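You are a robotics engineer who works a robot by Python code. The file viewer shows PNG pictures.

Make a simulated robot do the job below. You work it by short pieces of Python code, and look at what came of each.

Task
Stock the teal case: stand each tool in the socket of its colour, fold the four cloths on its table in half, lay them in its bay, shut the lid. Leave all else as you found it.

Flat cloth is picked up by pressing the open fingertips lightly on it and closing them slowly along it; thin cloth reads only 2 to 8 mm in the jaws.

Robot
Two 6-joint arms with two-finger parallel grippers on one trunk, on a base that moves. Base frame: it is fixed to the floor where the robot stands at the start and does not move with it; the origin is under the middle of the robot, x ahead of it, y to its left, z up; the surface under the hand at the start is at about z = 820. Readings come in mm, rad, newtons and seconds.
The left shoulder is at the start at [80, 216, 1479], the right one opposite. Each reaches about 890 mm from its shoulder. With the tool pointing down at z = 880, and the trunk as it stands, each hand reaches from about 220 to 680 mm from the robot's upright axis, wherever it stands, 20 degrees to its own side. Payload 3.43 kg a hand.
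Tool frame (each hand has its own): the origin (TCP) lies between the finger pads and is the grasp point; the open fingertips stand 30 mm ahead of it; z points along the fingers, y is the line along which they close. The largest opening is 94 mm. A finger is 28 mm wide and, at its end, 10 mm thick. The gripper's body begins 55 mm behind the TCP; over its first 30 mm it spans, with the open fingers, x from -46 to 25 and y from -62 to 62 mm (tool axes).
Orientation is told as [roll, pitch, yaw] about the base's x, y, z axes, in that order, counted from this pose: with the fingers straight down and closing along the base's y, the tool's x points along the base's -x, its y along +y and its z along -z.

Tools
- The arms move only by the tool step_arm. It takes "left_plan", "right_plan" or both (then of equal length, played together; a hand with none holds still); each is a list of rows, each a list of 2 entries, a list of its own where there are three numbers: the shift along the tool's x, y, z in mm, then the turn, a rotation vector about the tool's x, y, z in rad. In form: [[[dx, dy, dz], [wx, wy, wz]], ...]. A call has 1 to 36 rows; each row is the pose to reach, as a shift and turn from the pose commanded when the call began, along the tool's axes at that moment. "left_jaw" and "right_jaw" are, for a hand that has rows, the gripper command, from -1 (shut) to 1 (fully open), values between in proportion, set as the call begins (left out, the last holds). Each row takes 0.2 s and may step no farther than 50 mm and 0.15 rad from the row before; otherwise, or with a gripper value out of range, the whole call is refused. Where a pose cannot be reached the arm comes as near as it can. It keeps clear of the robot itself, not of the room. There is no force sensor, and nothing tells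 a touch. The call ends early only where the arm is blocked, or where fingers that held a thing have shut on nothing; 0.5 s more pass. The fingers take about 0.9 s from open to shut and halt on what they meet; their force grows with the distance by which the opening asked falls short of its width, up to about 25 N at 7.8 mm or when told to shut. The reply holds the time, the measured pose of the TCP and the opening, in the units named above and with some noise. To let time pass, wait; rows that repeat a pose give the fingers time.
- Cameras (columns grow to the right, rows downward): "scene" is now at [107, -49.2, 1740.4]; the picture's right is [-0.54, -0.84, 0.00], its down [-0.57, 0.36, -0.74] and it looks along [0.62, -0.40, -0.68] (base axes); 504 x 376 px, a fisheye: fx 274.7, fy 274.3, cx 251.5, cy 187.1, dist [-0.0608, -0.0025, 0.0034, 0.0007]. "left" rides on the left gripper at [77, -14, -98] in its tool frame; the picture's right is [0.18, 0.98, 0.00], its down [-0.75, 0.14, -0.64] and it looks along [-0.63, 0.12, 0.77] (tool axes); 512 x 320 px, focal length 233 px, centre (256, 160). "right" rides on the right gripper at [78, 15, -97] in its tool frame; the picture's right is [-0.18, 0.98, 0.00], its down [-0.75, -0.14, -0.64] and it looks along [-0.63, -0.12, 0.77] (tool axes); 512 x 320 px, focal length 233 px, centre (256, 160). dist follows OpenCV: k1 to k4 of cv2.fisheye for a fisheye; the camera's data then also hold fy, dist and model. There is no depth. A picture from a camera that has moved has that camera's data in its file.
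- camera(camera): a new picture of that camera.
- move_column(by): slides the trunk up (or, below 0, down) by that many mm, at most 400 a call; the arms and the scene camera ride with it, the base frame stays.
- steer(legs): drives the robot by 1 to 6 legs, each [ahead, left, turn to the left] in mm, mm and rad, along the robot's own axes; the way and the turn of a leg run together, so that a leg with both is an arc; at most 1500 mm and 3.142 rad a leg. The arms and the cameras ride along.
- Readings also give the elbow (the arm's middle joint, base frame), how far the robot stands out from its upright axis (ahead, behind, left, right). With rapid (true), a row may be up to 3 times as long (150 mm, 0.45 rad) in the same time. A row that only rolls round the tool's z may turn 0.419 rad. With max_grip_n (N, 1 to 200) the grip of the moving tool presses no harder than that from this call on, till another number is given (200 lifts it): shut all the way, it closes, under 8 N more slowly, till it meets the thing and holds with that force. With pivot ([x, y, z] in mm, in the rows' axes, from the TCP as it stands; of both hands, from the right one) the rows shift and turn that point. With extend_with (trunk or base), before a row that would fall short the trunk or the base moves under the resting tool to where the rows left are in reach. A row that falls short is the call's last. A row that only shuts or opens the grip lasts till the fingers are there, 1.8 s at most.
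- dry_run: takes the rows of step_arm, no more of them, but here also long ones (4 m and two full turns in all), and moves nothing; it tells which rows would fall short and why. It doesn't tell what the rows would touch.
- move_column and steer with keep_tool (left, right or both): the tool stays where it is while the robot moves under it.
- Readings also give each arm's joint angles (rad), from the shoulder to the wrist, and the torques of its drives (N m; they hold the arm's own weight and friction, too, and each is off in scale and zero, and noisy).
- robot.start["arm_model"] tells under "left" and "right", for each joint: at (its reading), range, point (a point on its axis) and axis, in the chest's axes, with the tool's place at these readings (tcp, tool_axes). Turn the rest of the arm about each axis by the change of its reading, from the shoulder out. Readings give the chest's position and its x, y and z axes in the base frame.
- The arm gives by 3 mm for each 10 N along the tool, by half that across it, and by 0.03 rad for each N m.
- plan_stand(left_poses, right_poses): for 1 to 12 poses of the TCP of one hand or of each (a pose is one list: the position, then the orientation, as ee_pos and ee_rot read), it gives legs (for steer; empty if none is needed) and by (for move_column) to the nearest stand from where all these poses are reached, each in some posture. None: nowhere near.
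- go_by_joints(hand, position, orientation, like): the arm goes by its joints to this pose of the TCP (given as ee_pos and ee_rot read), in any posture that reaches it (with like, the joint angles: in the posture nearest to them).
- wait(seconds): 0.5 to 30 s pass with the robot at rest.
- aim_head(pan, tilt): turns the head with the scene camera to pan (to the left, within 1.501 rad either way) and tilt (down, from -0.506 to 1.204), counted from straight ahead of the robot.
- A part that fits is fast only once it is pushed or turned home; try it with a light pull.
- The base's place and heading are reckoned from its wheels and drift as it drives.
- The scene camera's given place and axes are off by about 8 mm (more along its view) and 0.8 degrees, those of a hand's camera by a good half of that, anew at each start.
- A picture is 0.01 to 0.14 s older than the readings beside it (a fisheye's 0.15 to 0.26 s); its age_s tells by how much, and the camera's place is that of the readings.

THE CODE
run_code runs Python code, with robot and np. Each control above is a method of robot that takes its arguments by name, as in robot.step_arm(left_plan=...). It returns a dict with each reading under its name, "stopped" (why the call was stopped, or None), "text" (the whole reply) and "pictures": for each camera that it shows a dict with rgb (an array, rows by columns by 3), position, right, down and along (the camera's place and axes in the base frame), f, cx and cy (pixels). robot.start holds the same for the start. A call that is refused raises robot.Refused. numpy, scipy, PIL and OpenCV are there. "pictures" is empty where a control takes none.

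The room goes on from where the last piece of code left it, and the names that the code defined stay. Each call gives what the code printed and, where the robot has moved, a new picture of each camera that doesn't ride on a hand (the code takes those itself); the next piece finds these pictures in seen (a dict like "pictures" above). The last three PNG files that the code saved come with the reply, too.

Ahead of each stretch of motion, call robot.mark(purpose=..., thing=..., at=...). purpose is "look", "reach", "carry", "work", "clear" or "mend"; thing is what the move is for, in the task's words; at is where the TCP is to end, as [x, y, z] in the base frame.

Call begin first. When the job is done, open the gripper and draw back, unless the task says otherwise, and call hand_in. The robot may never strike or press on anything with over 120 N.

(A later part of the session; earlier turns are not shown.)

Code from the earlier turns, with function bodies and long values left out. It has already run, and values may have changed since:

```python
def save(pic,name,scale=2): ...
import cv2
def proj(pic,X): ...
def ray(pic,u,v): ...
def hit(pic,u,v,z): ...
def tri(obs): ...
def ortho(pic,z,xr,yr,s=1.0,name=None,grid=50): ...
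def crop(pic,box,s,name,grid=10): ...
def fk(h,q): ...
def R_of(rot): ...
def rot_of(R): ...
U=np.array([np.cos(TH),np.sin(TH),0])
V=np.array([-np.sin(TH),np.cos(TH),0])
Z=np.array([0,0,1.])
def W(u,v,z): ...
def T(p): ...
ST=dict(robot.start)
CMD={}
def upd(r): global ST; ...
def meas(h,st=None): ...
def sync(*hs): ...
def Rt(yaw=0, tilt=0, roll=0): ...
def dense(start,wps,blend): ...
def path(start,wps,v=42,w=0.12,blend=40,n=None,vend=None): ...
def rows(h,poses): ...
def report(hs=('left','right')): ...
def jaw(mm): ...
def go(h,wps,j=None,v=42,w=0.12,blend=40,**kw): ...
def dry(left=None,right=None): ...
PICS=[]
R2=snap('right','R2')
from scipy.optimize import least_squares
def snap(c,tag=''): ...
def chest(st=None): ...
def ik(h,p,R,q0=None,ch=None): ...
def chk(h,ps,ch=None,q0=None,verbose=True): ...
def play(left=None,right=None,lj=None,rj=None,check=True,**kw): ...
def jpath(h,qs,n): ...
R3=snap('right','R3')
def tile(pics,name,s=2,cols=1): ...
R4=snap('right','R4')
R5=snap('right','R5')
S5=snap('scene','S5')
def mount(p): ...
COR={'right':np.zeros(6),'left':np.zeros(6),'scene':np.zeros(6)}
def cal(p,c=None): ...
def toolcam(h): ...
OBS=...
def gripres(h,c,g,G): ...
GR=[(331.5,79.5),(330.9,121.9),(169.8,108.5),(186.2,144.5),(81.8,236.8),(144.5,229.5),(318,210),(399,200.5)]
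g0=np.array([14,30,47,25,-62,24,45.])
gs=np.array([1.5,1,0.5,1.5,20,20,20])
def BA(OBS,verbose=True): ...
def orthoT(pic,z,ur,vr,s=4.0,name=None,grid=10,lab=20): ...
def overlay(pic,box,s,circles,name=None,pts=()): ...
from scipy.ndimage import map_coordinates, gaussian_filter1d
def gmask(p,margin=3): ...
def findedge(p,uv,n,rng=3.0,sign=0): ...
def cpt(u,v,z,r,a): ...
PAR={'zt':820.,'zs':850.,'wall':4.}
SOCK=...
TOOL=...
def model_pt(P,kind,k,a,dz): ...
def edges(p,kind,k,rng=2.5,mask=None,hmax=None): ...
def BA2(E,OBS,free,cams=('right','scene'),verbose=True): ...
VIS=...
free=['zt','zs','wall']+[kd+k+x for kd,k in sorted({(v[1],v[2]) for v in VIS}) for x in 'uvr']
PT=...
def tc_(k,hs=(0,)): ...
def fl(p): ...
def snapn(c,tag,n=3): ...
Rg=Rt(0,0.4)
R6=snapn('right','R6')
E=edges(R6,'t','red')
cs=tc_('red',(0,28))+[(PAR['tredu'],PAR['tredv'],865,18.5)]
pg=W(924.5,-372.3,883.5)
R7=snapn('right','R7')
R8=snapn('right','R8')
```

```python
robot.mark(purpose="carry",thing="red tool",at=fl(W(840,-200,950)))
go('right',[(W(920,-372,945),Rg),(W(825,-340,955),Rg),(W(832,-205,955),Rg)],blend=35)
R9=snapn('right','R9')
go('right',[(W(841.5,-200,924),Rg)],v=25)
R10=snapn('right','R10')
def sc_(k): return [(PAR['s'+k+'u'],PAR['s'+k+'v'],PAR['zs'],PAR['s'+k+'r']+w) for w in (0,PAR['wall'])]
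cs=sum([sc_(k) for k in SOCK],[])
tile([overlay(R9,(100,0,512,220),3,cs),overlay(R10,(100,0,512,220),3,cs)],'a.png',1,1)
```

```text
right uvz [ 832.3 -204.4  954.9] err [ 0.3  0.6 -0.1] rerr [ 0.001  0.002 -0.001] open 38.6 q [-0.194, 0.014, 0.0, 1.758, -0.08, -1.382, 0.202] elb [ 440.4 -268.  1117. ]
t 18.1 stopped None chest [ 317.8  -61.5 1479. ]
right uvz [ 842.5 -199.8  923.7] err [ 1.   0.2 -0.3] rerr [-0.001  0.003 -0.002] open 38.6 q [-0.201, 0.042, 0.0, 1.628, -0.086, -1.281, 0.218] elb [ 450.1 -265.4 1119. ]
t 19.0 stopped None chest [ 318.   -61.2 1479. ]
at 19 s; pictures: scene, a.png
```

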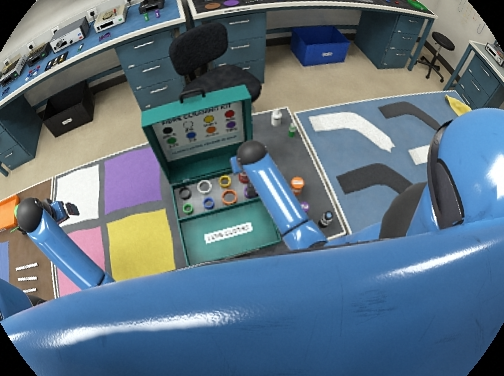

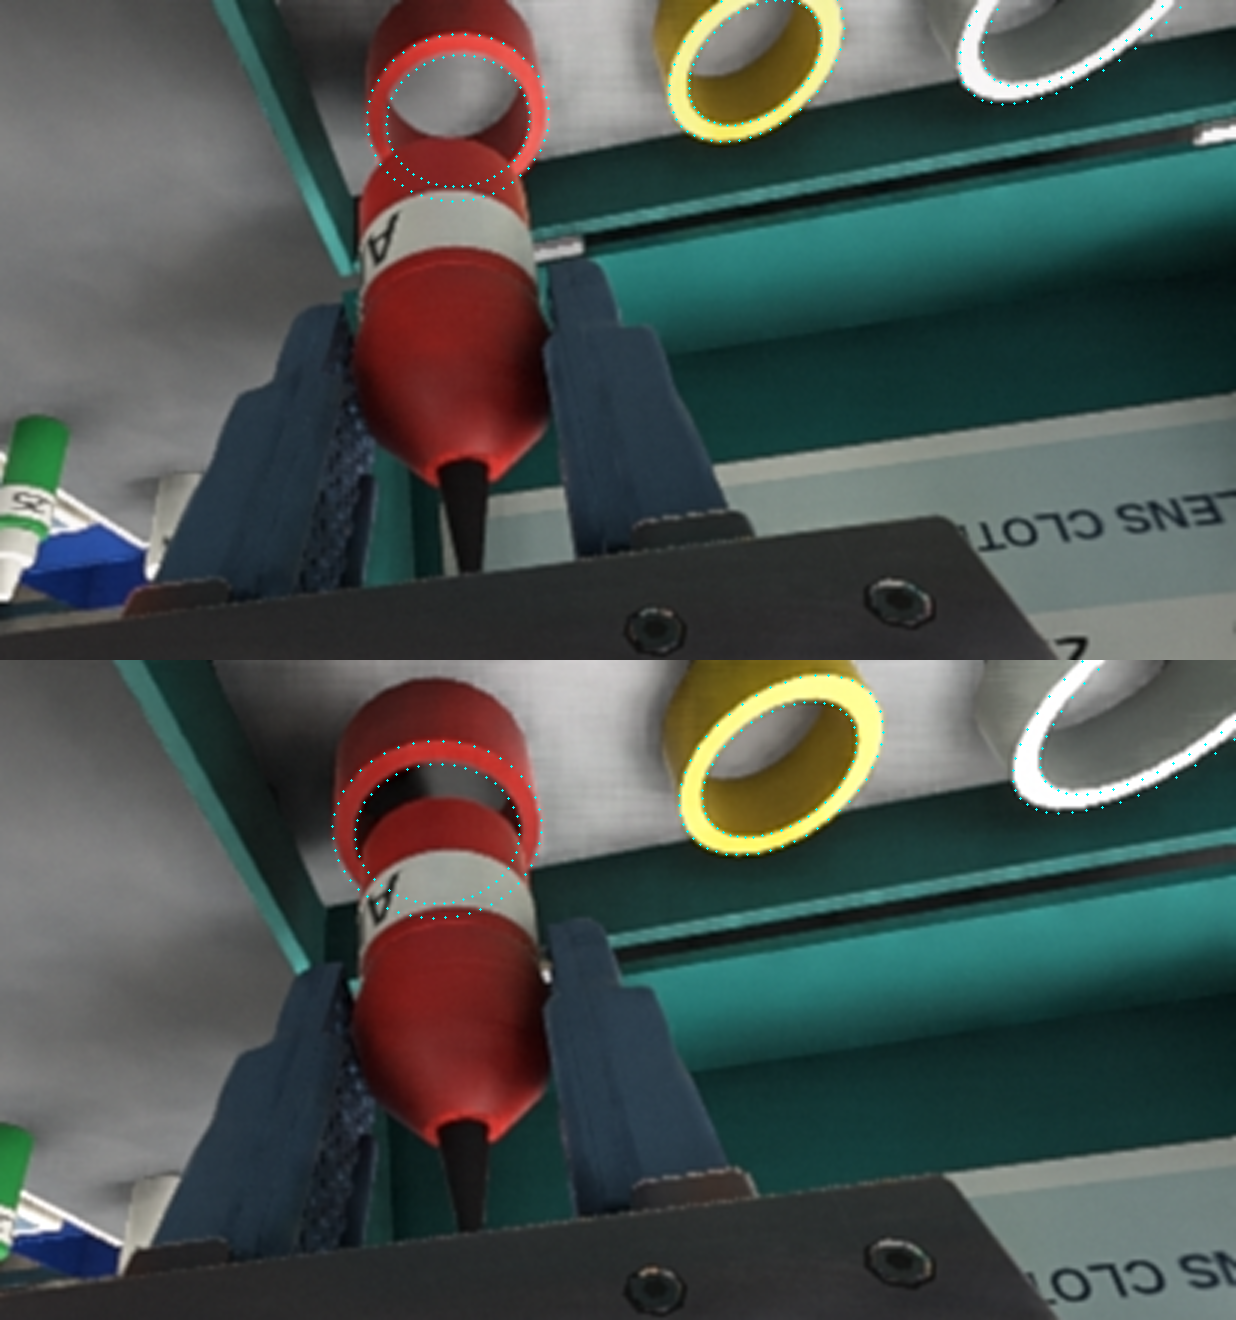

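```python
def heldmask(p,pref,k,r=None,H=85):
    pc=cal(pref); a=np.linspace(0,2*np.pi,24)
    X=np.array([cpt(PAR['t'+k+'u'],PAR['t'+k+'v'],PAR['zt']+h,(r or PAR['t'+k+'r'])+1,x) for h in (0,H) for x in a])
    m=np.zeros((320,512),np.uint8); cv2.fillConvexPoly(m,cv2.convexHull(np.round(proj(pc,X)).astype(np.int32)),1)
    p['xmask']=cv2.dilate(m,np.ones((7,7),np.uint8))>0
for p in (R9,R10): heldmask(p,R8,'red')
PAR.update(tblueu=1066,tbluev=-281,tyellowu=1058,tyellowv=-222)
VIS=[v for v in VIS if v[2]!='purple' or v[1]!='t']+[(R6,'t','red'),(R7,'t','red'),(R6,'t','white'),(R6,'t','yellow'),(R5,'t','yellow'),(R4,'t','blue'),(R7,'t','blue'),(R9,'t','green')]+[(p,'s',k) for p in (R9,R10) for k in ('red','yellow','white')]
TOOL['red']=(934,-373,18,12)
def refit(its=(3.0,2.0,1.6),OB=None):
    global PT
    free=['zt','zs','wall']+[kd+k+x for kd,k in sorted({(v[1],v[2]) for v in VIS}) for x in 'uvr']
    for it,rg in enumerate(its):
        E=sum([edges(p,kd,k,rng=rg if kd=='t' else min(rg,2)) for p,kd,k in VIS],[])
        PT=BA2(E,OB or OBS,free,verbose=it==len(its)-1)
OBS={k:v for k,v in OBS.items() if not k.startswith('s_')}
OBS['redtip']=OBS['redtip']+[(R6,253.8,135)]
OBS['cBRt']=OBS['cBRt']+[(R9,214.5,91),(R10,200.5,104)]
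refit()
def fit1(p,kd,k,keys,its=(3,2,1.5),hmax=None):
    keep=dict(PAR)
    for rg in its:
        E=edges(p,kd,k,rng=rg,hmax=hmax); pc=cal(p)
        def f(x):
            P=dict(PAR); P.update(zip(keys,x))
            return np.array([(proj(pc,model_pt(P,*e[1:5]))-e[5])@e[6]/0.4 for e in E])
        s=least_squares(f,[PAR[q] for q in keys],loss='soft_l1'); PAR.update(zip(keys,s.x))
    PAR.update(keep); return s.x,len(E),float(np.median(abs(s.fun))*0.4)
print()
for p in (R6,R7,R8): print(p['tag'],fit1(p,'t','red',['tredu','tredv']),fit1(p,'t','red',['tredu','tredv','tredr']),T(cal(p)['position']))
for p in (R9,R10): print(p['tag'],fit1(p,'s','red',['sredu','sredv']),fit1(p,'s','red',['sredu','sredv','sredr','wall']),T(cal(p)['position']))
cs=sum([sc_(k) for k in SOCK],[])+tc_('yellow',(0,60))+tc_('blue',(0,50))
tile([overlay(R6,(100,0,512,220),3,cs+tc_('red')),overlay(R10,(100,0,512,220),3,cs)],'a.png',1,1)
```

```text
right [ 2.078  7.179  5.511 -0.003  0.001 -0.001] [0.3   0.855 1.719 0.002 0.002 0.001]
scene [ 5.83   1.033 -0.847 -0.007  0.004  0.013]
g [ 13.619  29.553  47.555  24.288 -63.808  21.481  39.098]
zt=821.2(1.5) zs=853.1(1.4) wall=4.7(0.1) sorangeu=785.3(1.5) sorangev=-125.9(0.8) soranger=21.7(0.5) spurpleu=784.9(1.4) spurplev=-200.2(0.5) spurpler=16.5(0.1) sredu=848.3(1.5) sredv=-200.3(0.4) sredr=18.5(0.1) swhiteu=848.9(1.6) swhitev=-52.1(0.8) swhiter=19.7(0.2) syellowu=848.6(1.6) syellowv=-126.2(0.5) syellowr=15.7(0.1) tblueu=1064.3(2.2) tbluev=-281.8(0.6) tbluer=12.5(0.4) tgreenu=986.6(1.7) tgreenv=-433.2(0.6) tgreenr=11.3(0.1) torangeu=755.0(1.3) torangev=-358.7(0.5) toranger=21.0(0.2) tredu=931.7(1.6) tredv=-372.3(0.4) tredr=17.5(0.1) twhiteu=1065.2(2.0) twhitev=-397.2(0.6) twhiter=19.3(0.2) tyellowu=1054.5(2.1) tyellowv=-223.0(0.8) tyellowr=14.8(0.2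)
[('R2', 'sored', 12, 0.15), ('R2', 'sired', 10, 0.14), ('R3', 'sored', 13, 0.35), ('R3', 'sired', 12, 0.14), ('R3', 'siyellow', 36, 0.33), ('R3', 'soyellow', 36, 0.23), ('R3', 'sipurple', 36, 0.09), ('R3', 'sopurple', 23, 0.19), ('R3', 'siorange', 19, 0.08), ('R3', 'soorange', 13, 0.14), ('R4', 'sired', 24, 0.1), ('R4', 'sored', 23, 0.2), ('R4', 'siyellow', 9, 0.1), ('R4', 'soyellow', 11, 0.1), ('R2', 'torange', 29, 0.11), ('R3', 'torange', 25, 0.13), ('R3', 'tred', 29, 0.18), ('R4', 'tred', 33, 0.23), ('R5', 'tred', 18, 0.51), ('R4', 'tgreen', 32, 0.28), ('R5', 'tgreen', 31, 0.24), ('R4', 'twhite', 29, 0.14), ('R5', 'twhite', 33, 0.17), ('R6', 'tred', 28, 0.22), ('R7', 'tred', 24, 0.12), ('R6', 'twhite', 29, 0.26), ('R6', 'tyellow', 30, 0.4), ('R5', 'tyellow', 17, 0.17), ('R4', 'tblue', 28, 0.04), ('R9', 'tgreen', 33, 0.22), ('R9', 'sired', 12, 0.23), ('R9', 'sored', 22, 0.2), ('R9', 'siyellow', 29, 0.12), ('R9', 'soyellow', 26, 0.14), ('R9', 'siwhite', 17, 0.21), ('R9', 'sowhite', 17, 0.17), ('R10', 'sored', 19, 0.28), ('R10', 'sired', 15, 0.22), ('R10', 'siyellow', 36, 0.14), ('R10', 'soyellow', 36, 0.16), ('R10', 'siwhite', 18, 0.13), ('R10', 'sowhite', 17, 0.13)]
cBRt [ 883.7 -243.7  860.7]; cBRb [ 883.1 -244.1  828.5]; hinge [ 885.9 -169.6  864.3]; redtip [ 932.8 -372.5  906. ]; greentip [ 992.8 -436.3  903.6]; whitetip [1068.2 -397.8  905.5]; tblBR [1138.6 -477.4  819.4]; nbr [1096.8 -491.3  819.5]; dc1 [ 680.6 -531.   823.1]; dc2 [ 759.4 -529.4  821.5]; pl1 [ 743.2 -371.9  882.1]; pl2 [ 754.7 -375.8  882. ]; tips [ 666.9 -345.7  879.9]; otop [ 755.9 -357.   878.4]; 
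R6 (array([ 931.98 , -371.841]), 29, 0.20119644973224926) (array([ 931.405, -371.649,   16.997]), 31, 0.33503148166285596) [ 818.4 -356.7  983. ]
R7 (array([ 931.501, -371.919]), 26, 0.14395914002986535) (array([ 931.25 , -371.802,   17.265]), 27, 0.23079062336834766) [ 823.3 -356.6  946.2]
R8 (array([ 931.387, -371.642]), 24, 0.1552872730645536) (array([ 930.852, -371.488,   17.016]), 26, 0.23663486074280968) [ 823.1 -356.1  946.3]
R9 (array([ 848.274, -200.433]), 33, 0.1897403959753077) (array([ 848.182, -200.397,   18.494,    4.649]), 34, 0.20300113365415196) [ 730.5 -188.8 1018. ]
R10 (array([ 848.258, -200.345]), 35, 0.2509686497731233) (array([ 848.222, -200.297,   18.653,    4.422]), 35, 0.18875111340043108) [ 740.6 -184.   986.8]
at 19 s; pictures: a.png
```

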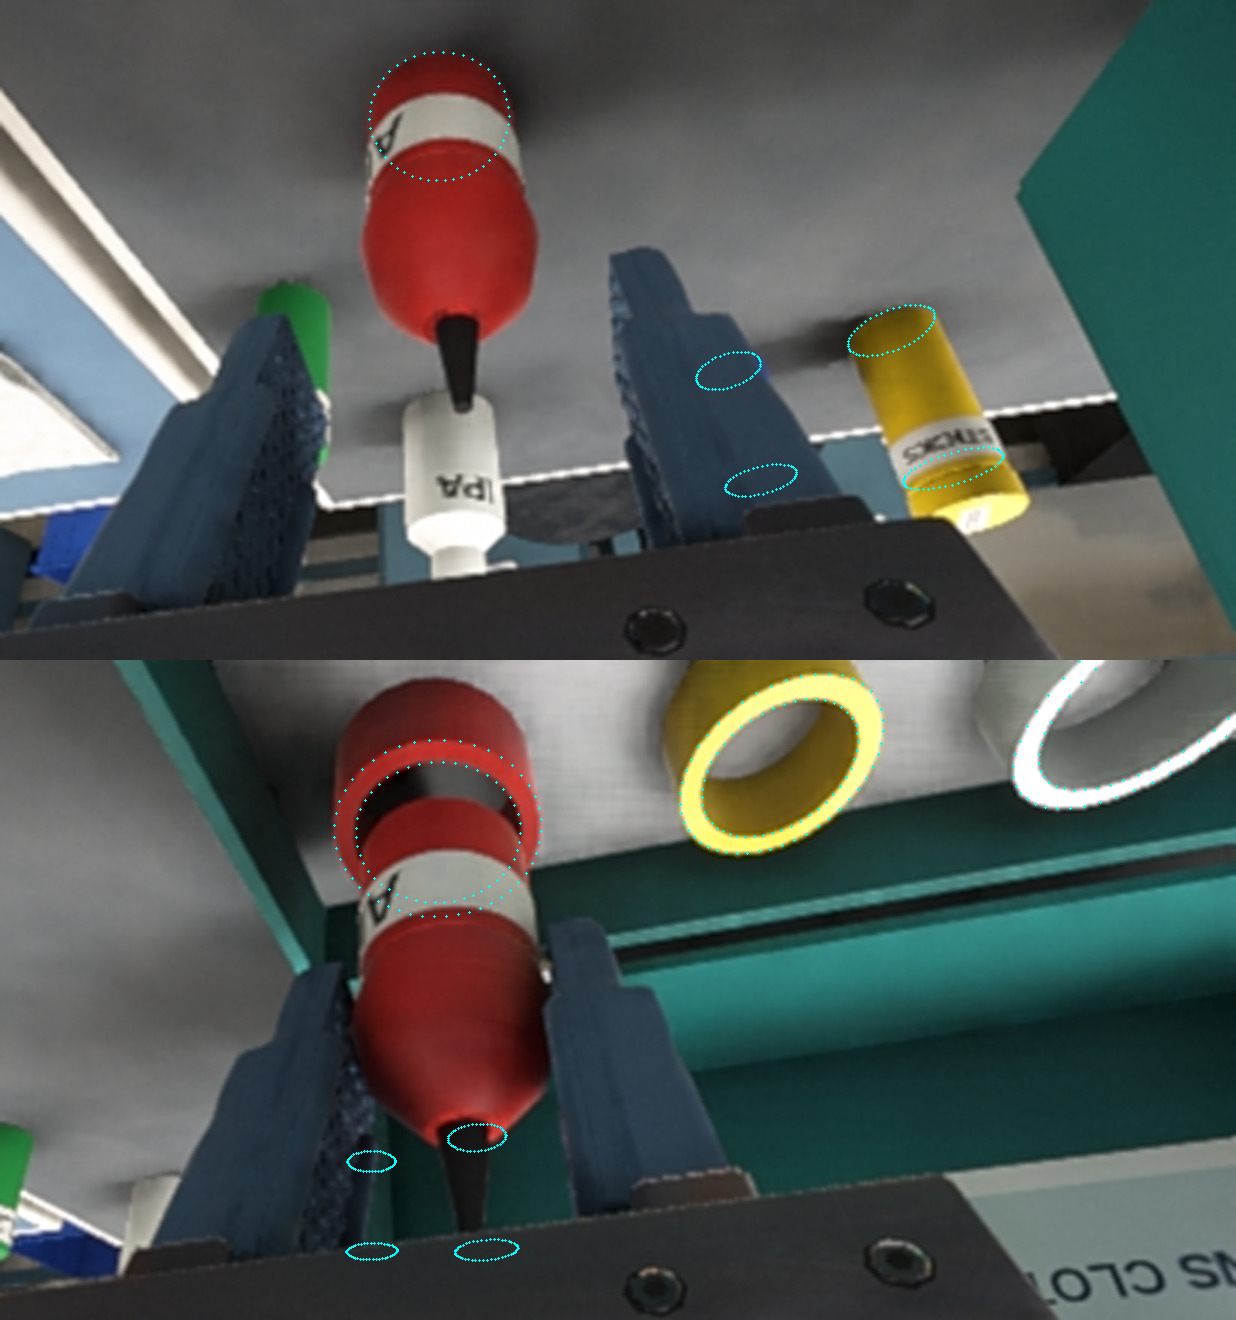

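```python
d=ray(cal(R10),245.5,6.2); c0=cal(R10)['position']; t=(PAR['sredu']-PAR['sredr']-4.5-c0@U)/(d@U); print('socket floor',T(c0+t*d))
robot.mark(purpose="carry",thing="red tool",at=fl(W(841.3,-200.7,892)))
play(right=[(W(841.3,-200.7,920),Rg),(W(841.3,-200.7,914),Rg),(W(841.3,-200.7,908),Rg)])
R11=snapn('right','R11'); print(ST['right_joint torques'],R10['st']['right_joint torques'])
tile([overlay(R10,(170,0,340,200),4,[]),overlay(R11,(170,0,340,200),4,sc_('red'))],'a.png',1,2)
```

```text
socket floor [ 825.2 -194.5  833.8]
right uvz [ 841.8 -200.8  907.6] err [ 0.5 -0.1 -0.4] rerr [-0.     0.004 -0.002] open 38.6 q [-0.199, 0.042, 0.0, 1.578, -0.086, -1.23, 0.22] elb [ 450.1 -265.4 1119. ]
t 19.8 stopped None chest [ 317.7  -61.2 1479. ]
[-0.42, 10.92, 0.3, 8.51, -0.01, 0.61, 0.11] [0.02, 11.42, -0.07, 8.13, 0.13, 0.48, 0.1]
at 20 s; pictures: scene, a.png
```

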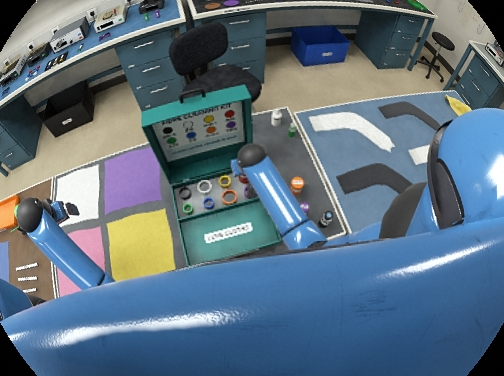

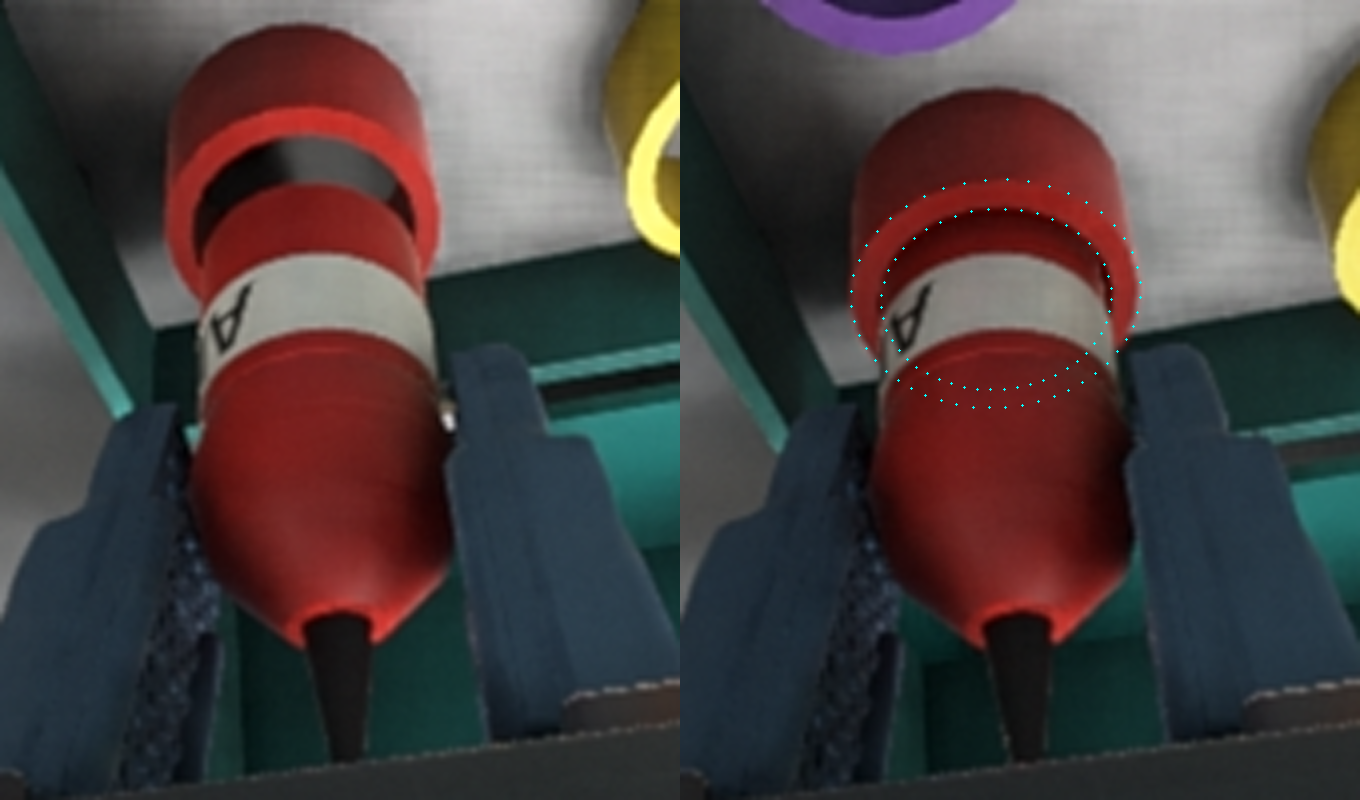

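```python
play(right=[(W(841.3,-200.7,901),Rg),(W(841.3,-200.7,895),Rg)])
R12=snap('right','R12'); print(ST['right_joint torques'])
robot.mark(purpose="clear",thing="red tool",at=fl(W(825,-205,965)))
play(right=[CMD['right']],rj=54)
R13=snap('right','R13')
print('lid back bottom',T(tri([(cal(R5),403.9,30.9),(cal(R6),439.5,65)])[0]))
print('lid top outer R',T(hit(cal(S5),244.7,84.3,1165)),'rim',T(hit(cal(S5),251,98,1165)),'L outer',T(hit(cal(S5),141.3,110.5,1165)),'L rim',T(hit(cal(S5),142,126.5,1165)))
Rg=Rt(0,0.5)
pre=W(PAR['tgreenu']-14,PAR['tgreenv'],922)
ps=path(CMD['right'],[(W(825,-202,965),None),(W(825,-345,975),Rt(0,0.45)),(W(940,-425,960),Rg),(pre,Rg)],blend=40)
o=chk('right',ps[::3]+[(W(980,-433,879),Rg)]); print(dry(right=ps))
robot.mark(purpose="reach",thing="green tool",at=fl(pre))
play(right=ps)
R14=snapn('right','R14')
print(fit1(R14,'t','green',['tgreenu','tgreenv']),fit1(R14,'t','green',['tgreenu','tgreenv','tgreenr']))
tile([R12,R13],'a.png',2,1); overlay(R14,(100,0,512,220),3,tc_('green',(0,52))+tc_('white',(0,50))+tc_('blue',(0,50))+tc_('yellow',(0,60)),'b.png')
```

```text
right uvz [ 842.3 -200.5  895.3] err [1.  0.2 0.3] rerr [-0.001  0.003 -0.002] open 38.6 q [-0.199, 0.045, 0.0, 1.534, -0.087, -1.19, 0.225] elb [ 451.1 -265.1 1119. ]
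t 20.6 stopped None chest [ 317.8  -61.3 1479. ]
[-0.53, 10.99, 0.18, 7.72, 0.06, 0.63, 0.1]
right uvz [ 841.3 -200.1  894.9] err [-0.   0.6 -0.1] rerr [-0.001  0.003 -0.002] open 53.7 q [-0.201, 0.044, 0.0, 1.536, -0.087, -1.19, 0.227] elb [ 450.1 -265.4 1119. ]
t 21.4 stopped None chest [ 317.7  -61.2 1478.9]
lid back bottom [ 947.6 -246.5  864.5]
lid top outer R [ 972.9 -242.2 1165. ] rim [ 913.  -242.3 1165. ] L outer [ 981.4   64.7 1165. ] L rim [ 918.5   66.  1165. ]
[ 836.5 -201.1  915.7] q [-0.2   0.02  1.62 -0.08 -1.25  0.22] e 0.0 elb [ 444.  -266.7 1117.8] wr [ 756.7 -201.1 1104.5]
[ 825.  -278.4  970.3] q [ 0.01 -0.04  1.85  0.   -1.39 -0.01] e 0.0 elb [ 423.1 -276.3 1115.7] wr [ 740.2 -278.5 1156.9]
[ 870.4 -376.6  969.1] q [ 0.27  0.1   1.68  0.12 -1.33 -0.26] e 0.0 elb [ 469.9 -295.  1122.3] wr [ 777.6 -376.6 1151.9]
[ 961.4 -430.4  935.1] q [ 0.33  0.39  1.16  0.17 -1.08 -0.37] e 0.0 elb [ 562.5 -330.5 1158.2] wr [ 863.2 -430.4 1114.9]
[ 980. -433.  879.] q [ 0.32  0.52  0.76  0.2  -0.82 -0.42] e 0.0 elb [ 601.8 -342.1 1183.8] wr [ 881.8 -433.  1058.9]
every row is in reach
right uvz [ 972.9 -433.6  921.6] err [ 0.2 -0.4 -0.4] rerr [-0.004  0.001  0.002] open 53.7 q [0.326, 0.438, 0.0, 1.045, 0.176, -1.011, -0.38] elb [ 577.6 -335.3 1167. ]
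t 24.1 stopped None chest [ 317.9  -61.2 1479. ]
(array([ 986.616, -433.322]), 32, 0.3164764026227565) (array([ 987.073, -433.377,   11.682]), 32, 0.2784523848548874)
at 24 s; pictures: scene, a.png, b.png
```

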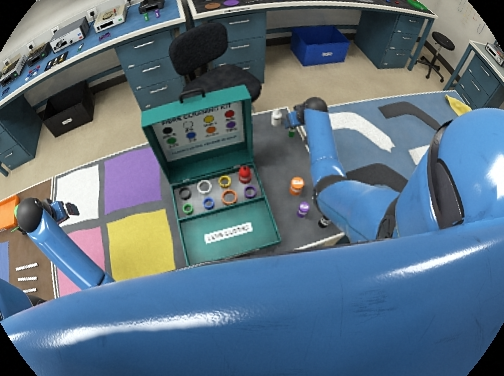

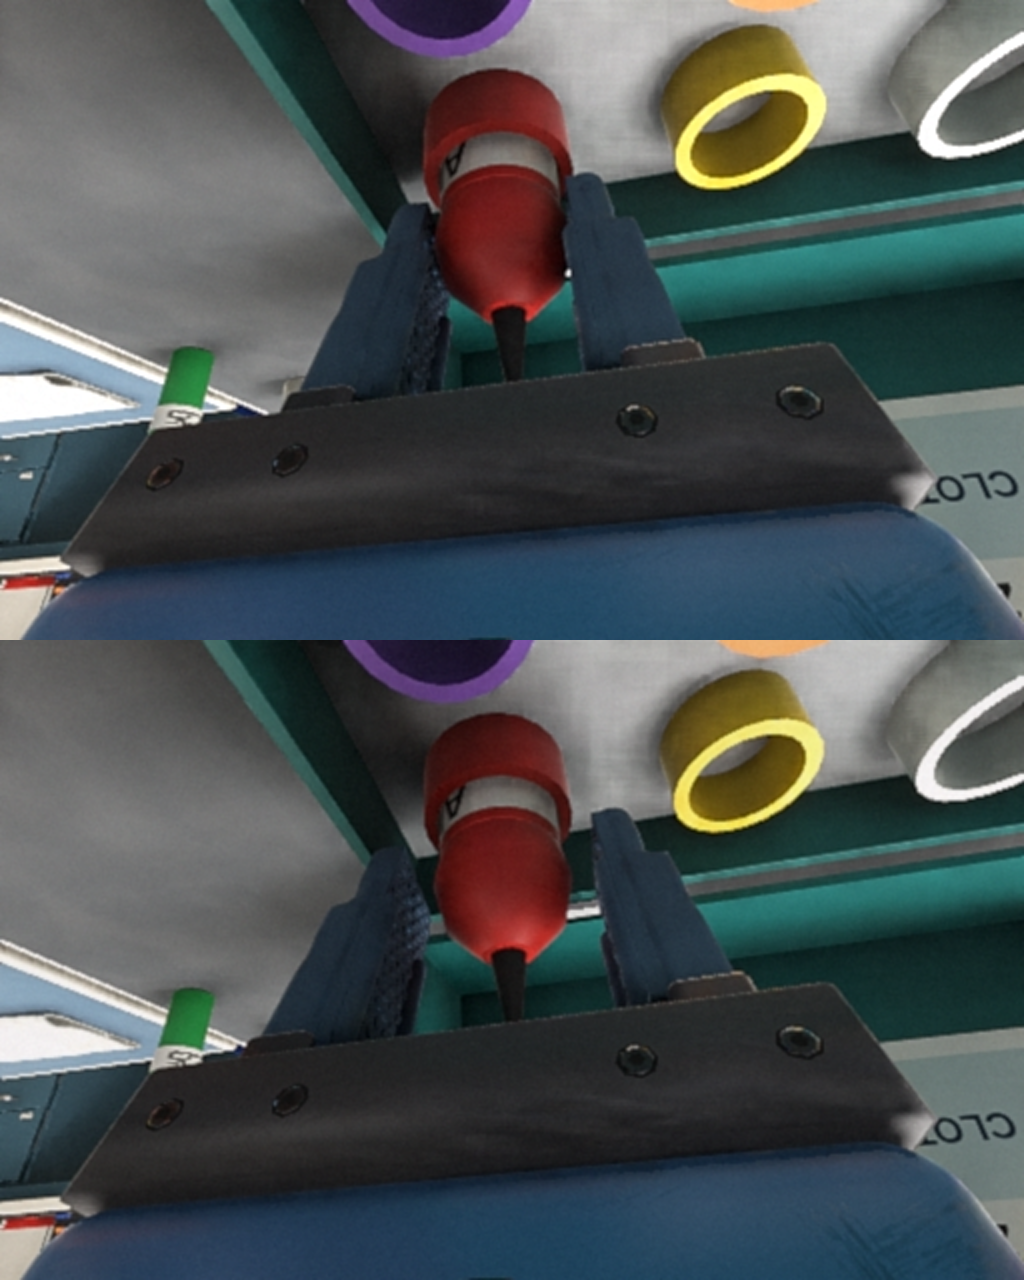

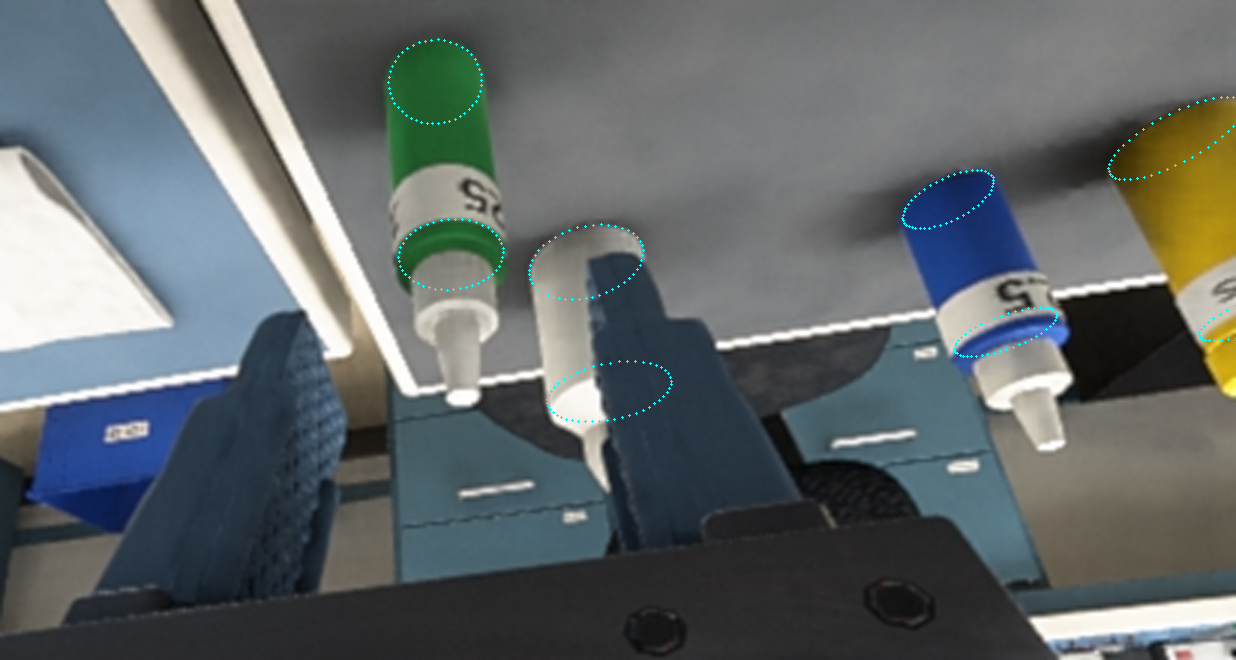

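```python
PAR.update(sblacku=849.2,sblackv=22.,sgreenu=785.9,sgreenv=22.2,sblueu=785.6,sbluev=-51.8,sgreenr=12.5,sbluer=13.6)
ZF=833.0
HELD={}
def camframe(p):
    pc=cal(p); return pc['position'],np.stack([pc['right'],pc['down'],pc['along']],1)
def grasp(k,pg,Rg,force=12,hmax=28):
    robot.mark(purpose="reach",thing=k+" tool",at=fl(pg))
    go('right',[(pg,Rg)],v=25,quiet=True)
    play(right=[CMD['right']],rj=0,max_grip_n=force)
    p=snapn('right','g_'+k)
    x,n,e=fit1(p,'t',k,['t'+k+'u','t'+k+'v'],hmax=hmax); print('fit',x,n,e,'was',PAR['t'+k+'u'],PAR['t'+k+'v'])
    c,A=camframe(p); t,R=meas('right'); B=W(x[0],x[1],PAR['zt'])
    HELD.update(k=k,pic=p,cam=A.T@(B-c),axis=A.T@Z,tool=R.T@(B-t),uv=x)
    print('base in hand',HELD['tool'])
    return p
def above(k,Rs,dz):
    return W(PAR['s'+k+'u'],PAR['s'+k+'v'],PAR['zs']+dz)-Rs@HELD['tool']
def aim(k):
    p=snapn('right','a_'+k); heldmask(p,HELD['pic'],k)
    x,n,e=fit1(p,'s',k,['s'+k+'u','s'+k+'v','s'+k+'r']); c,A=camframe(p); B=c+A@HELD['cam']
    d=np.array([x[0]-B@U,x[1]-B@V]); print('socket',x,n,e,'foot',T(B),'axis',np.round(A@HELD['axis'],3),'corr',d)
    HELD.update(corr=d,foot=B,apic=p)
    pp=HELD['pic']; keep=dict(PAR); PAR.update({'s'+k+'u':x[0],'s'+k+'v':x[1],'s'+k+'r':x[2]})
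    circ=[(B@U,B@V,B[2],PAR['t'+k+'r'])]
    tile([overlay(pp,(160,0,350,200),4,[(HELD['uv'][0],HELD['uv'][1],PAR['zt'],PAR['t'+k+'r'])]),overlay(p,(160,0,350,200),4,sc_(k)+circ)],'a.png',1,2)
    PAR.update(keep)
    return p
def seat(k,extra=(0,0),zf=ZF):
    p0,Rs=CMD['right']; d=HELD['corr']+np.array(extra); p1=p0+d[0]*U+d[1]*V; h=HELD['foot'][2]
    zs=[min(h-2,PAR['zs']+5),PAR['zs']-1,PAR['zs']-7,PAR['zs']-14,zf]
    ps=[(p1+Z*(z-h),Rs) for z in zs]
    robot.mark(purpose="carry",thing=k+" tool",at=fl(ps[-1][0]))
    play(right=ps); p=snapn('right','i_'+k,2); print(ST['right_joint torques'],HELD['apic']['st']['right_joint torques'])
    a=np.asarray(p['rgb'],float); b=np.asarray(HELD['apic']['rgb'],float)
    tile([overlay(HELD['apic'],(160,0,350,200),4,[]),overlay(p,(160,0,350,200),4,[])],'a.png',1,2)
    return p
Rg=Rt(0,0.5)
grasp('green',W(979.6,-433.3,879),Rg)
Rs=Rt(0,0.5); pa=above('green',Rs,10)
ps=path(CMD['right'],[(W(965,-430,945),Rg),(W(790,-340,985),Rg),(W(740,-190,985),Rg),(pa+Z*35-U*6,Rs),(pa,Rs)],blend=45)
o=chk('right',ps[::3]); print(len(ps),dry(right=ps))
robot.mark(purpose="carry",thing="green tool",at=fl(pa))
play(right=ps)
aim('green')
```

```text
right uvz [ 979.7 -433.3  878.9] err [ 0.1  0.  -0.1] rerr [ 0.001 -0.003  0.002] open 23.2 q [0.323, 0.52, 0.0, 0.768, 0.211, -0.817, -0.424] elb [ 600.6 -342.7 1183. ]
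t 27.4 stopped None chest [ 317.5  -61.2 1479. ]
fit [ 986.21  -433.293] 25 0.19537285952066472 was 986.6059217496021 -433.19954767639723
base in hand [22.106 -0.153 53.732]
[ 974.7 -432.2  901.2] q [ 0.32  0.47  0.93  0.19 -0.93 -0.39] e 0.0 elb [ 585.2 -337.  1172.3] wr [ 876.5 -432.2 1081.1]
[ 890.5 -391.7  962. ] q [ 0.29  0.15  1.59  0.14 -1.26 -0.3 ] e 0.0 elb [ 485.8 -301.7 1126.5] wr [ 792.2 -391.7 1141.9]
[ 789.6 -325.7  983.8] q [ 0.18 -0.16  1.99  0.08 -1.34 -0.17] e 0.0 elb [ 379.7 -272.9 1115.5] wr [ 691.4 -325.7 1163.7]
[ 748.1 -209.4  984.5] q [-0.25 -0.26  2.09 -0.13 -1.34  0.26] e 0.0 elb [ 343.9 -290.8 1119.5] wr [ 649.8 -209.4 1164.4]
[756.2 -87.3 970.9] q [-0.62 -0.09  1.89 -0.29 -1.39  0.62] e 0.0 elb [ 401.2 -274.5 1115. ] wr [ 658.   -87.3 1150.8]
[776.4  22.4 939.2] q [-0.81  0.15  1.52 -0.37 -1.33  0.85] e 0.0 elb [ 459.8 -211.1 1126.1] wr [ 678.2   22.4 1119.1]
17 every row is in reach
right uvz [779.9  22.7 921.1] err [0.4 0.3 0.3] rerr [ 0.     0.001 -0.003] open 23.2 q [-0.806, 0.157, 0.0, 1.45, -0.374, -1.271, 0.867] elb [ 463.  -208.3 1127. ]
t 31.3 stopped None chest [ 317.7  -61.9 1479. ]
socket [786.418  21.556  12.5  ] 40 0.3239033843391439 foot [786.   22.6 863.6] axis [0.005 0.001 1.   ] corr [ 0.382 -1.052]
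at 31 s; pictures: scene, a.png
```

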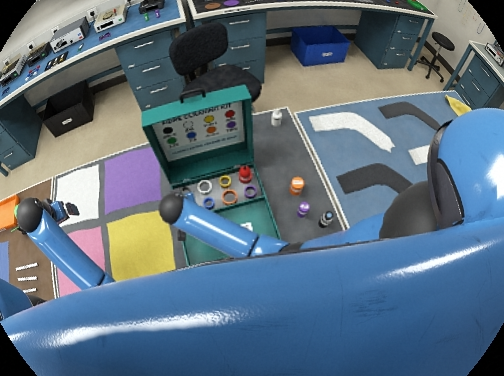

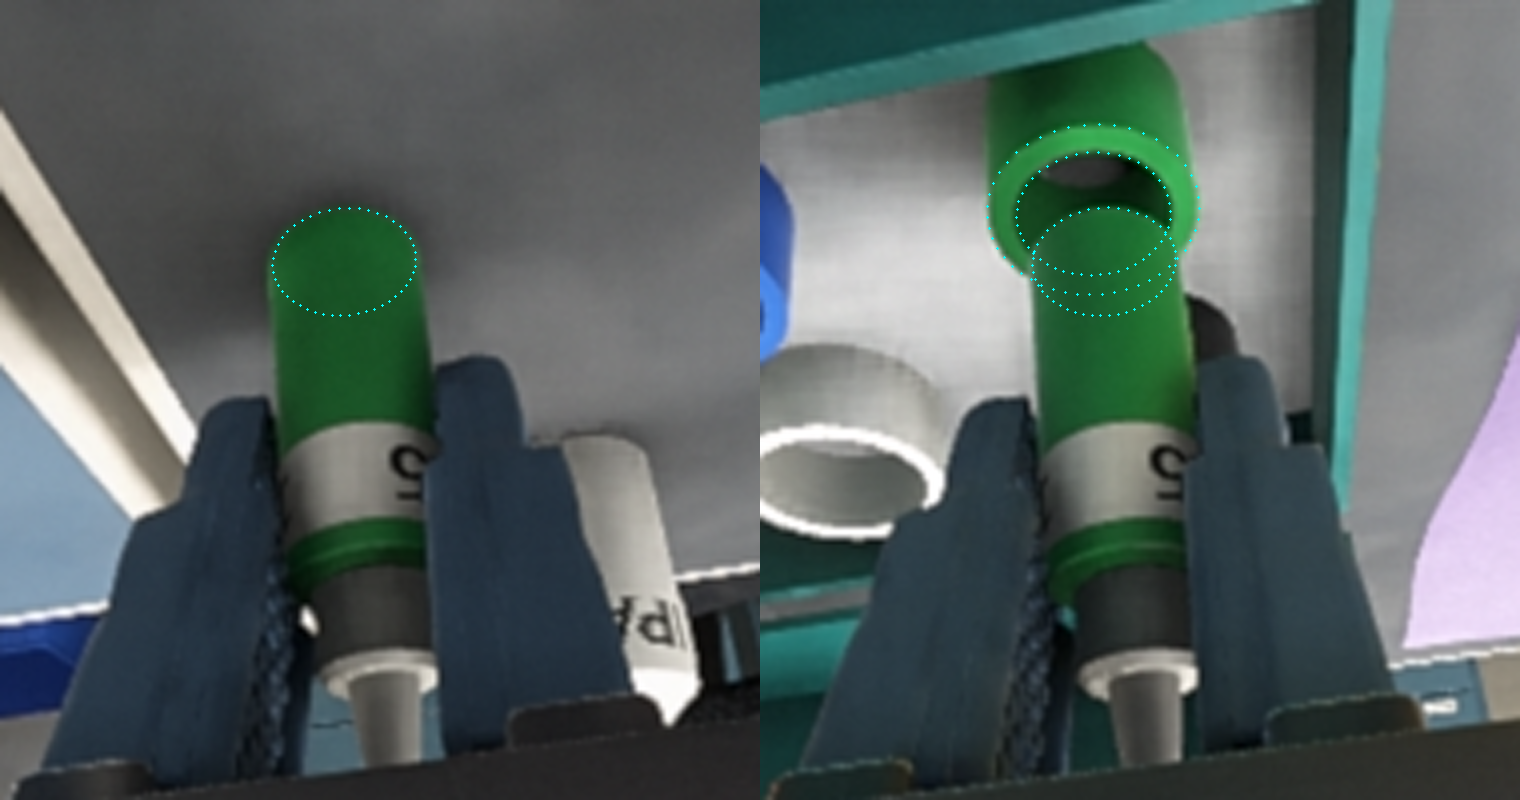

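```python
seat('green')
```

```text
right uvz [780.6  21.7 891.1] err [0.7 0.4 0.8] rerr [-0.001  0.002 -0.004] open 23.2 q [-0.803, 0.168, 0.0, 1.342, -0.386, -1.178, 0.902] elb [ 465.5 -206.3 1128. ]
t 33.0 stopped None chest [ 317.5  -61.2 1479. ]
[-0.52, 12.08, 0.07, 6.42, -0.07, 0.52, 0.09] [0.04, 12.95, 0.22, 7.42, -0.21, 0.55, 0.04]
at 33 s; pictures: scene, a.png
```

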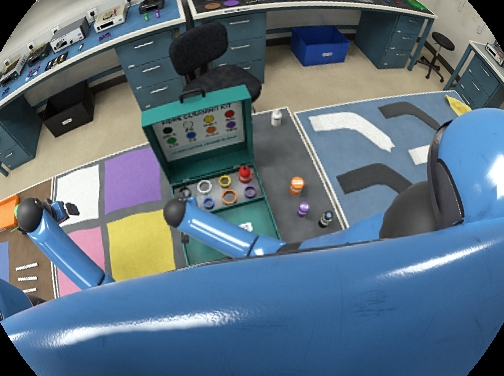

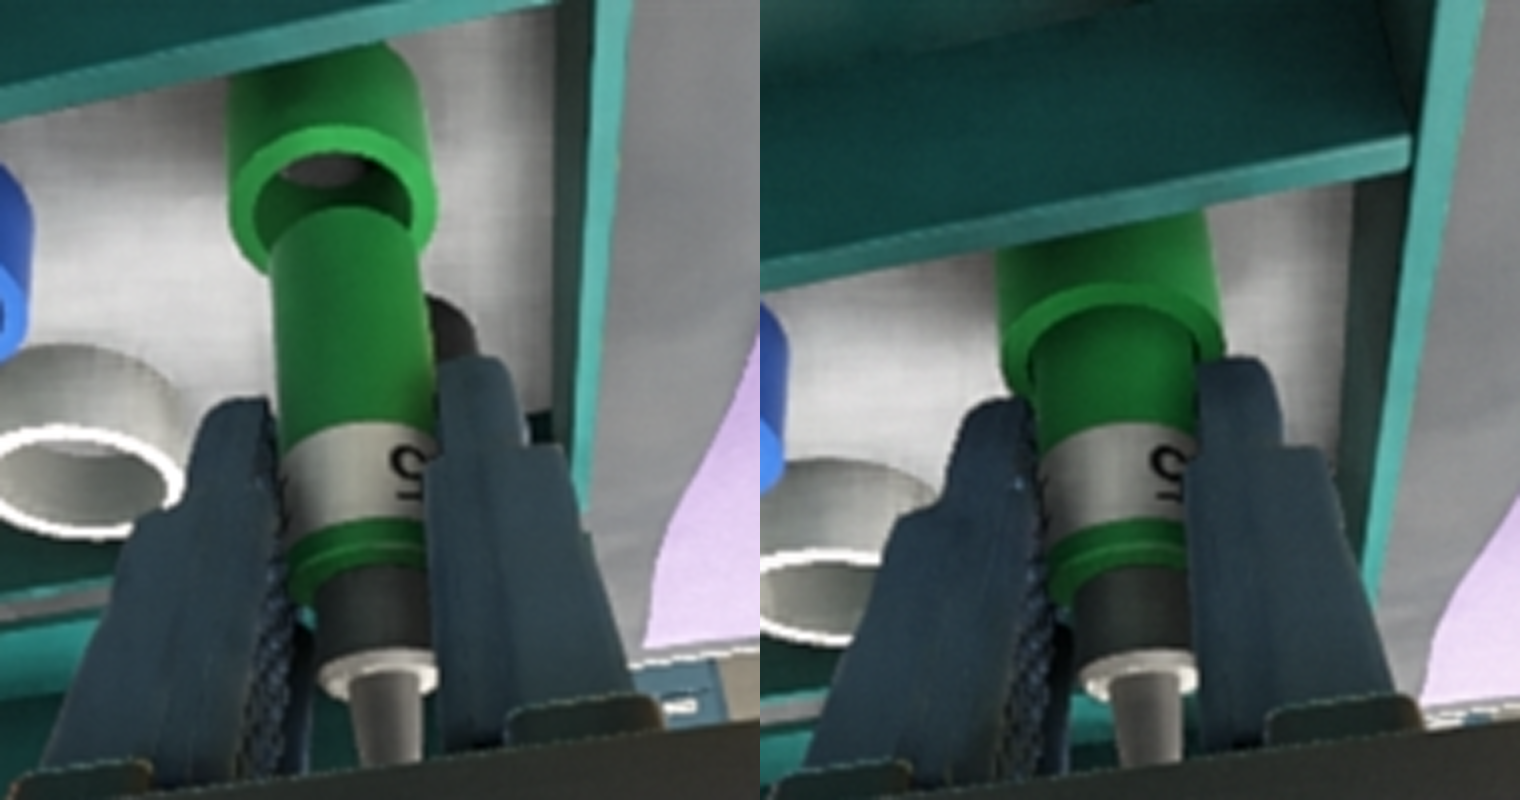

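```python
def release(k,mm):
    robot.mark(purpose="clear",thing=k+" tool",at=fl(CMD['right'][0]+Z*70))
    play(right=[CMD['right']],rj=mm,quiet=True)
def column(by,**kw):
    r=upd(robot.move_column(by=by,**kw)); 
    if r['stopped']: print(r['text'])
    sync(); report(); return r
release('green',42)
Rg=Rt(0,0.55); p0=CMD['right'][0]
pre=W(PAR['twhiteu']-20,PAR['twhitev'],928)
ps=path(CMD['right'],[(p0+Z*75-U*12,None),(W(770,-200,1010),Rg),(W(840,-385,1040),Rg),(pre+Z*130,Rg)],blend=50)
o=chk('right',ps[::3]+[ps[-1]]); print(len(ps),dry(right=ps))
robot.mark(purpose="reach",thing="white tool",at=fl(pre))
play(right=ps[:3],quiet=True) if False else None
play(right=ps,rj=60)
column(-130)
R15=snapn('right','R15')
print(fit1(R15,'t','white',['twhiteu','twhitev']),fit1(R15,'t','white',['twhiteu','twhitev','twhiter']))
overlay(R15,(100,0,512,220),3,tc_('white',(0,50))+tc_('blue',(0,50))+tc_('yellow',(0,60)),'b.png')
```

```text
[776.4  21.3 912.2] q [-0.81  0.15  1.43 -0.38 -1.25  0.88] e 0.0 elb [ 460.6 -210.5 1126.2] wr [ 678.2   21.3 1092.1]
[768.6 -54.7 980.6] q [-0.68 -0.02  1.84 -0.32 -1.42  0.67] e 0.0 elb [ 422.9 -256.4 1116.2] wr [ 667.3  -54.7 1158.8]
[ 770.7 -173.4 1004.5] q [-0.36 -0.18  2.07 -0.19 -1.38  0.36] e 0.0 elb [ 372.4 -286.5 1116. ] wr [ 664.6 -173.4 1179.9]
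[ 803.3 -287.9 1024.3] q [ 0.05 -0.13  2.08  0.02 -1.4  -0.04] e 0.0 elb [ 387.9 -275.7 1115.1] wr [ 696.2 -287.9 1199.1]
[ 866.9 -383.7 1042. ] q [ 0.3   0.09  1.89  0.15 -1.46 -0.27] e 0.0 elb [ 467.2 -296.5 1121.9] wr [ 759.8 -383.7 1216.8]
[ 987.  -393.7 1052.9] q [ 0.25  0.42  1.47  0.13 -1.35 -0.23] e 0.0 elb [ 575.6 -319.4 1163.5] wr [ 879.9 -393.7 1227.7]
[1045.2 -397.2 1058. ] q [ 0.23  0.6   1.19  0.12 -1.25 -0.23] e 0.0 elb [ 627.7 -327.5 1200.4] wr [ 938.1 -397.2 1232.8]
18 every row is in reach
right uvz [1046.6 -398.1 1057.2] err [ 1.4 -1.  -0.8] rerr [0.    0.    0.003] open 60.2 q [0.23, 0.6, 0.0, 1.183, 0.124, -1.248, -0.232] elb [ 628.3 -328.1 1201. ]
t 38.0 stopped None chest [ 317.9  -61.2 1478.9]
left uvz [740.3 370.  989.9] err [0. 0. 0.] rerr [0. 0. 0.] open 94.0 q [0.55, 0.054, 0.0, 2.253, -0.002, -1.855, -0.3] elb [443.4 184.6 989. ]
right uvz [1046.4 -397.9  927.5] err [0. 0. 0.] rerr [0. 0. 0.] open 60.2 q [0.23, 0.6, 0.0, 1.187, 0.124, -1.248, -0.232] elb [ 628.3 -328.1 1071. ]
t 40.1 stopped None chest [ 317.7  -61.4 1348.7]
(array([1066.425, -396.843]), 23, 0.0728784425849514) (array([1066.547, -396.86 ,   19.306]), 23, 0.10022016455336258)
at 40 s; pictures: scene, b.png
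```

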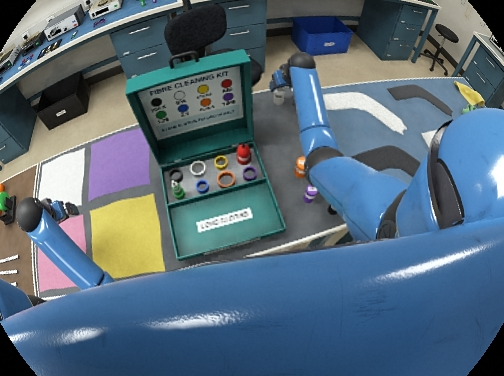

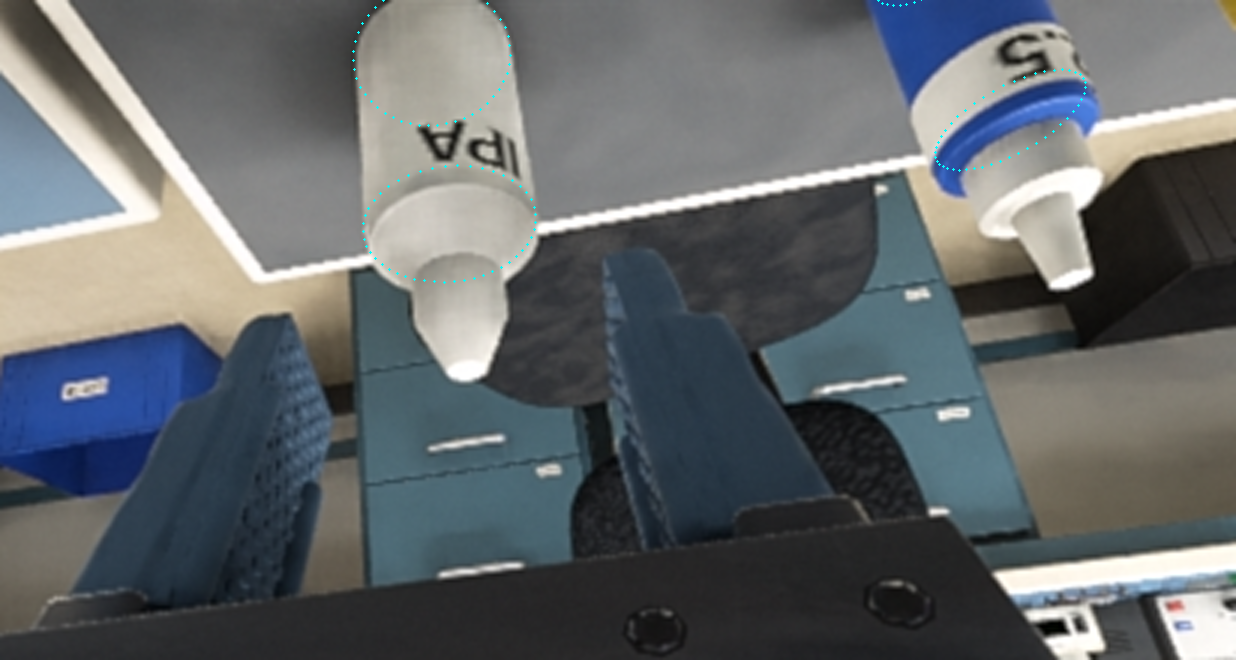

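```python
Rg=Rt(0,0.55)
grasp('white',W(1058,-397,879),Rg,force=10)
Rs=Rt(0,0.55); pa=above('white',Rs,10)
ps=path(CMD['right'],[(W(1035,-397,945),Rg),(W(800,-345,985),Rg),(W(780,-150,985),Rg),(pa+Z*40-U*12,Rs),(pa,Rs)],blend=45)
o=chk('right',ps[::3]); print(len(ps),dry(right=ps))
robot.mark(purpose="carry",thing="white tool",at=fl(pa))
play(right=ps)
aim('white')
```

```text
right uvz [1057.8 -396.7  878.5] err [-0.2  0.3 -0.5] rerr [ 0.002  0.001 -0.007] open 36.5 q [0.222, 0.639, 0.0, 0.965, 0.124, -1.07, -0.237] elb [ 639.  -328.4 1080. ]
t 43.8 stopped None chest [ 317.9  -61.4 1348.7]
fit [1068.349 -397.069] 25 0.348822637518641 was 1065.2114596274246 -397.1901064310763
base in hand [20.899 -0.358 54.412]
[1050.8 -397.   899.7] q [ 0.23  0.61  1.08  0.12 -1.15 -0.24] e 0.0 elb [ 631.5 -327.8 1073.1] wr [ 943.6 -397.  1074.5]
[ 960.1 -380.4  957.7] q [ 0.23  0.37  1.67  0.12 -1.49 -0.2 ] e 0.0 elb [ 559.8 -313.2 1024.1] wr [ 853.  -380.4 1132.5]
[ 844.8 -354.9  977.4] q [ 0.24  0.09  2.12  0.12 -1.67 -0.18] e 0.0 elb [ 468.3 -292.4  991.6] wr [ 737.6 -354.9 1152.2]
[ 791.4 -260.9  985. ] q [-0.05 -0.05  2.32 -0.03 -1.72  0.04] e 0.0 elb [ 416.8 -275.3  985.1] wr [ 684.2 -260.9 1159.8]
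[ 787.7 -142.   981.3] q [-0.44  0.01  2.23 -0.23 -1.73  0.35] e 0.0 elb [ 435.7 -258.9  986.9] wr [ 680.6 -142.  1156.1]
[833.1 -51.8 937.6] q [-0.59  0.17  1.88 -0.3  -1.58  0.53] e 0.0 elb [ 479.9 -220.9  998. ] wr [ 726.   -51.8 1112.4]
17 every row is in reach
right uvz [839.1 -50.6 921.2] err [0.8 1.2 0.8] rerr [ 0.002  0.001 -0.007] open 36.5 q [-0.59, 0.173, 0.0, 1.827, -0.3, -1.534, 0.545] elb [ 480.5 -221.   998. ]
t 47.7 stopped None chest [ 317.6  -61.6 1348.7]
socket [849.694 -52.718  19.88 ] 30 0.19341124393938258 foot [849.6 -50.9 863.8] axis [-0.  0.  1.] corr [ 0.124 -1.848]
at 48 s; pictures: scene, a.png
```

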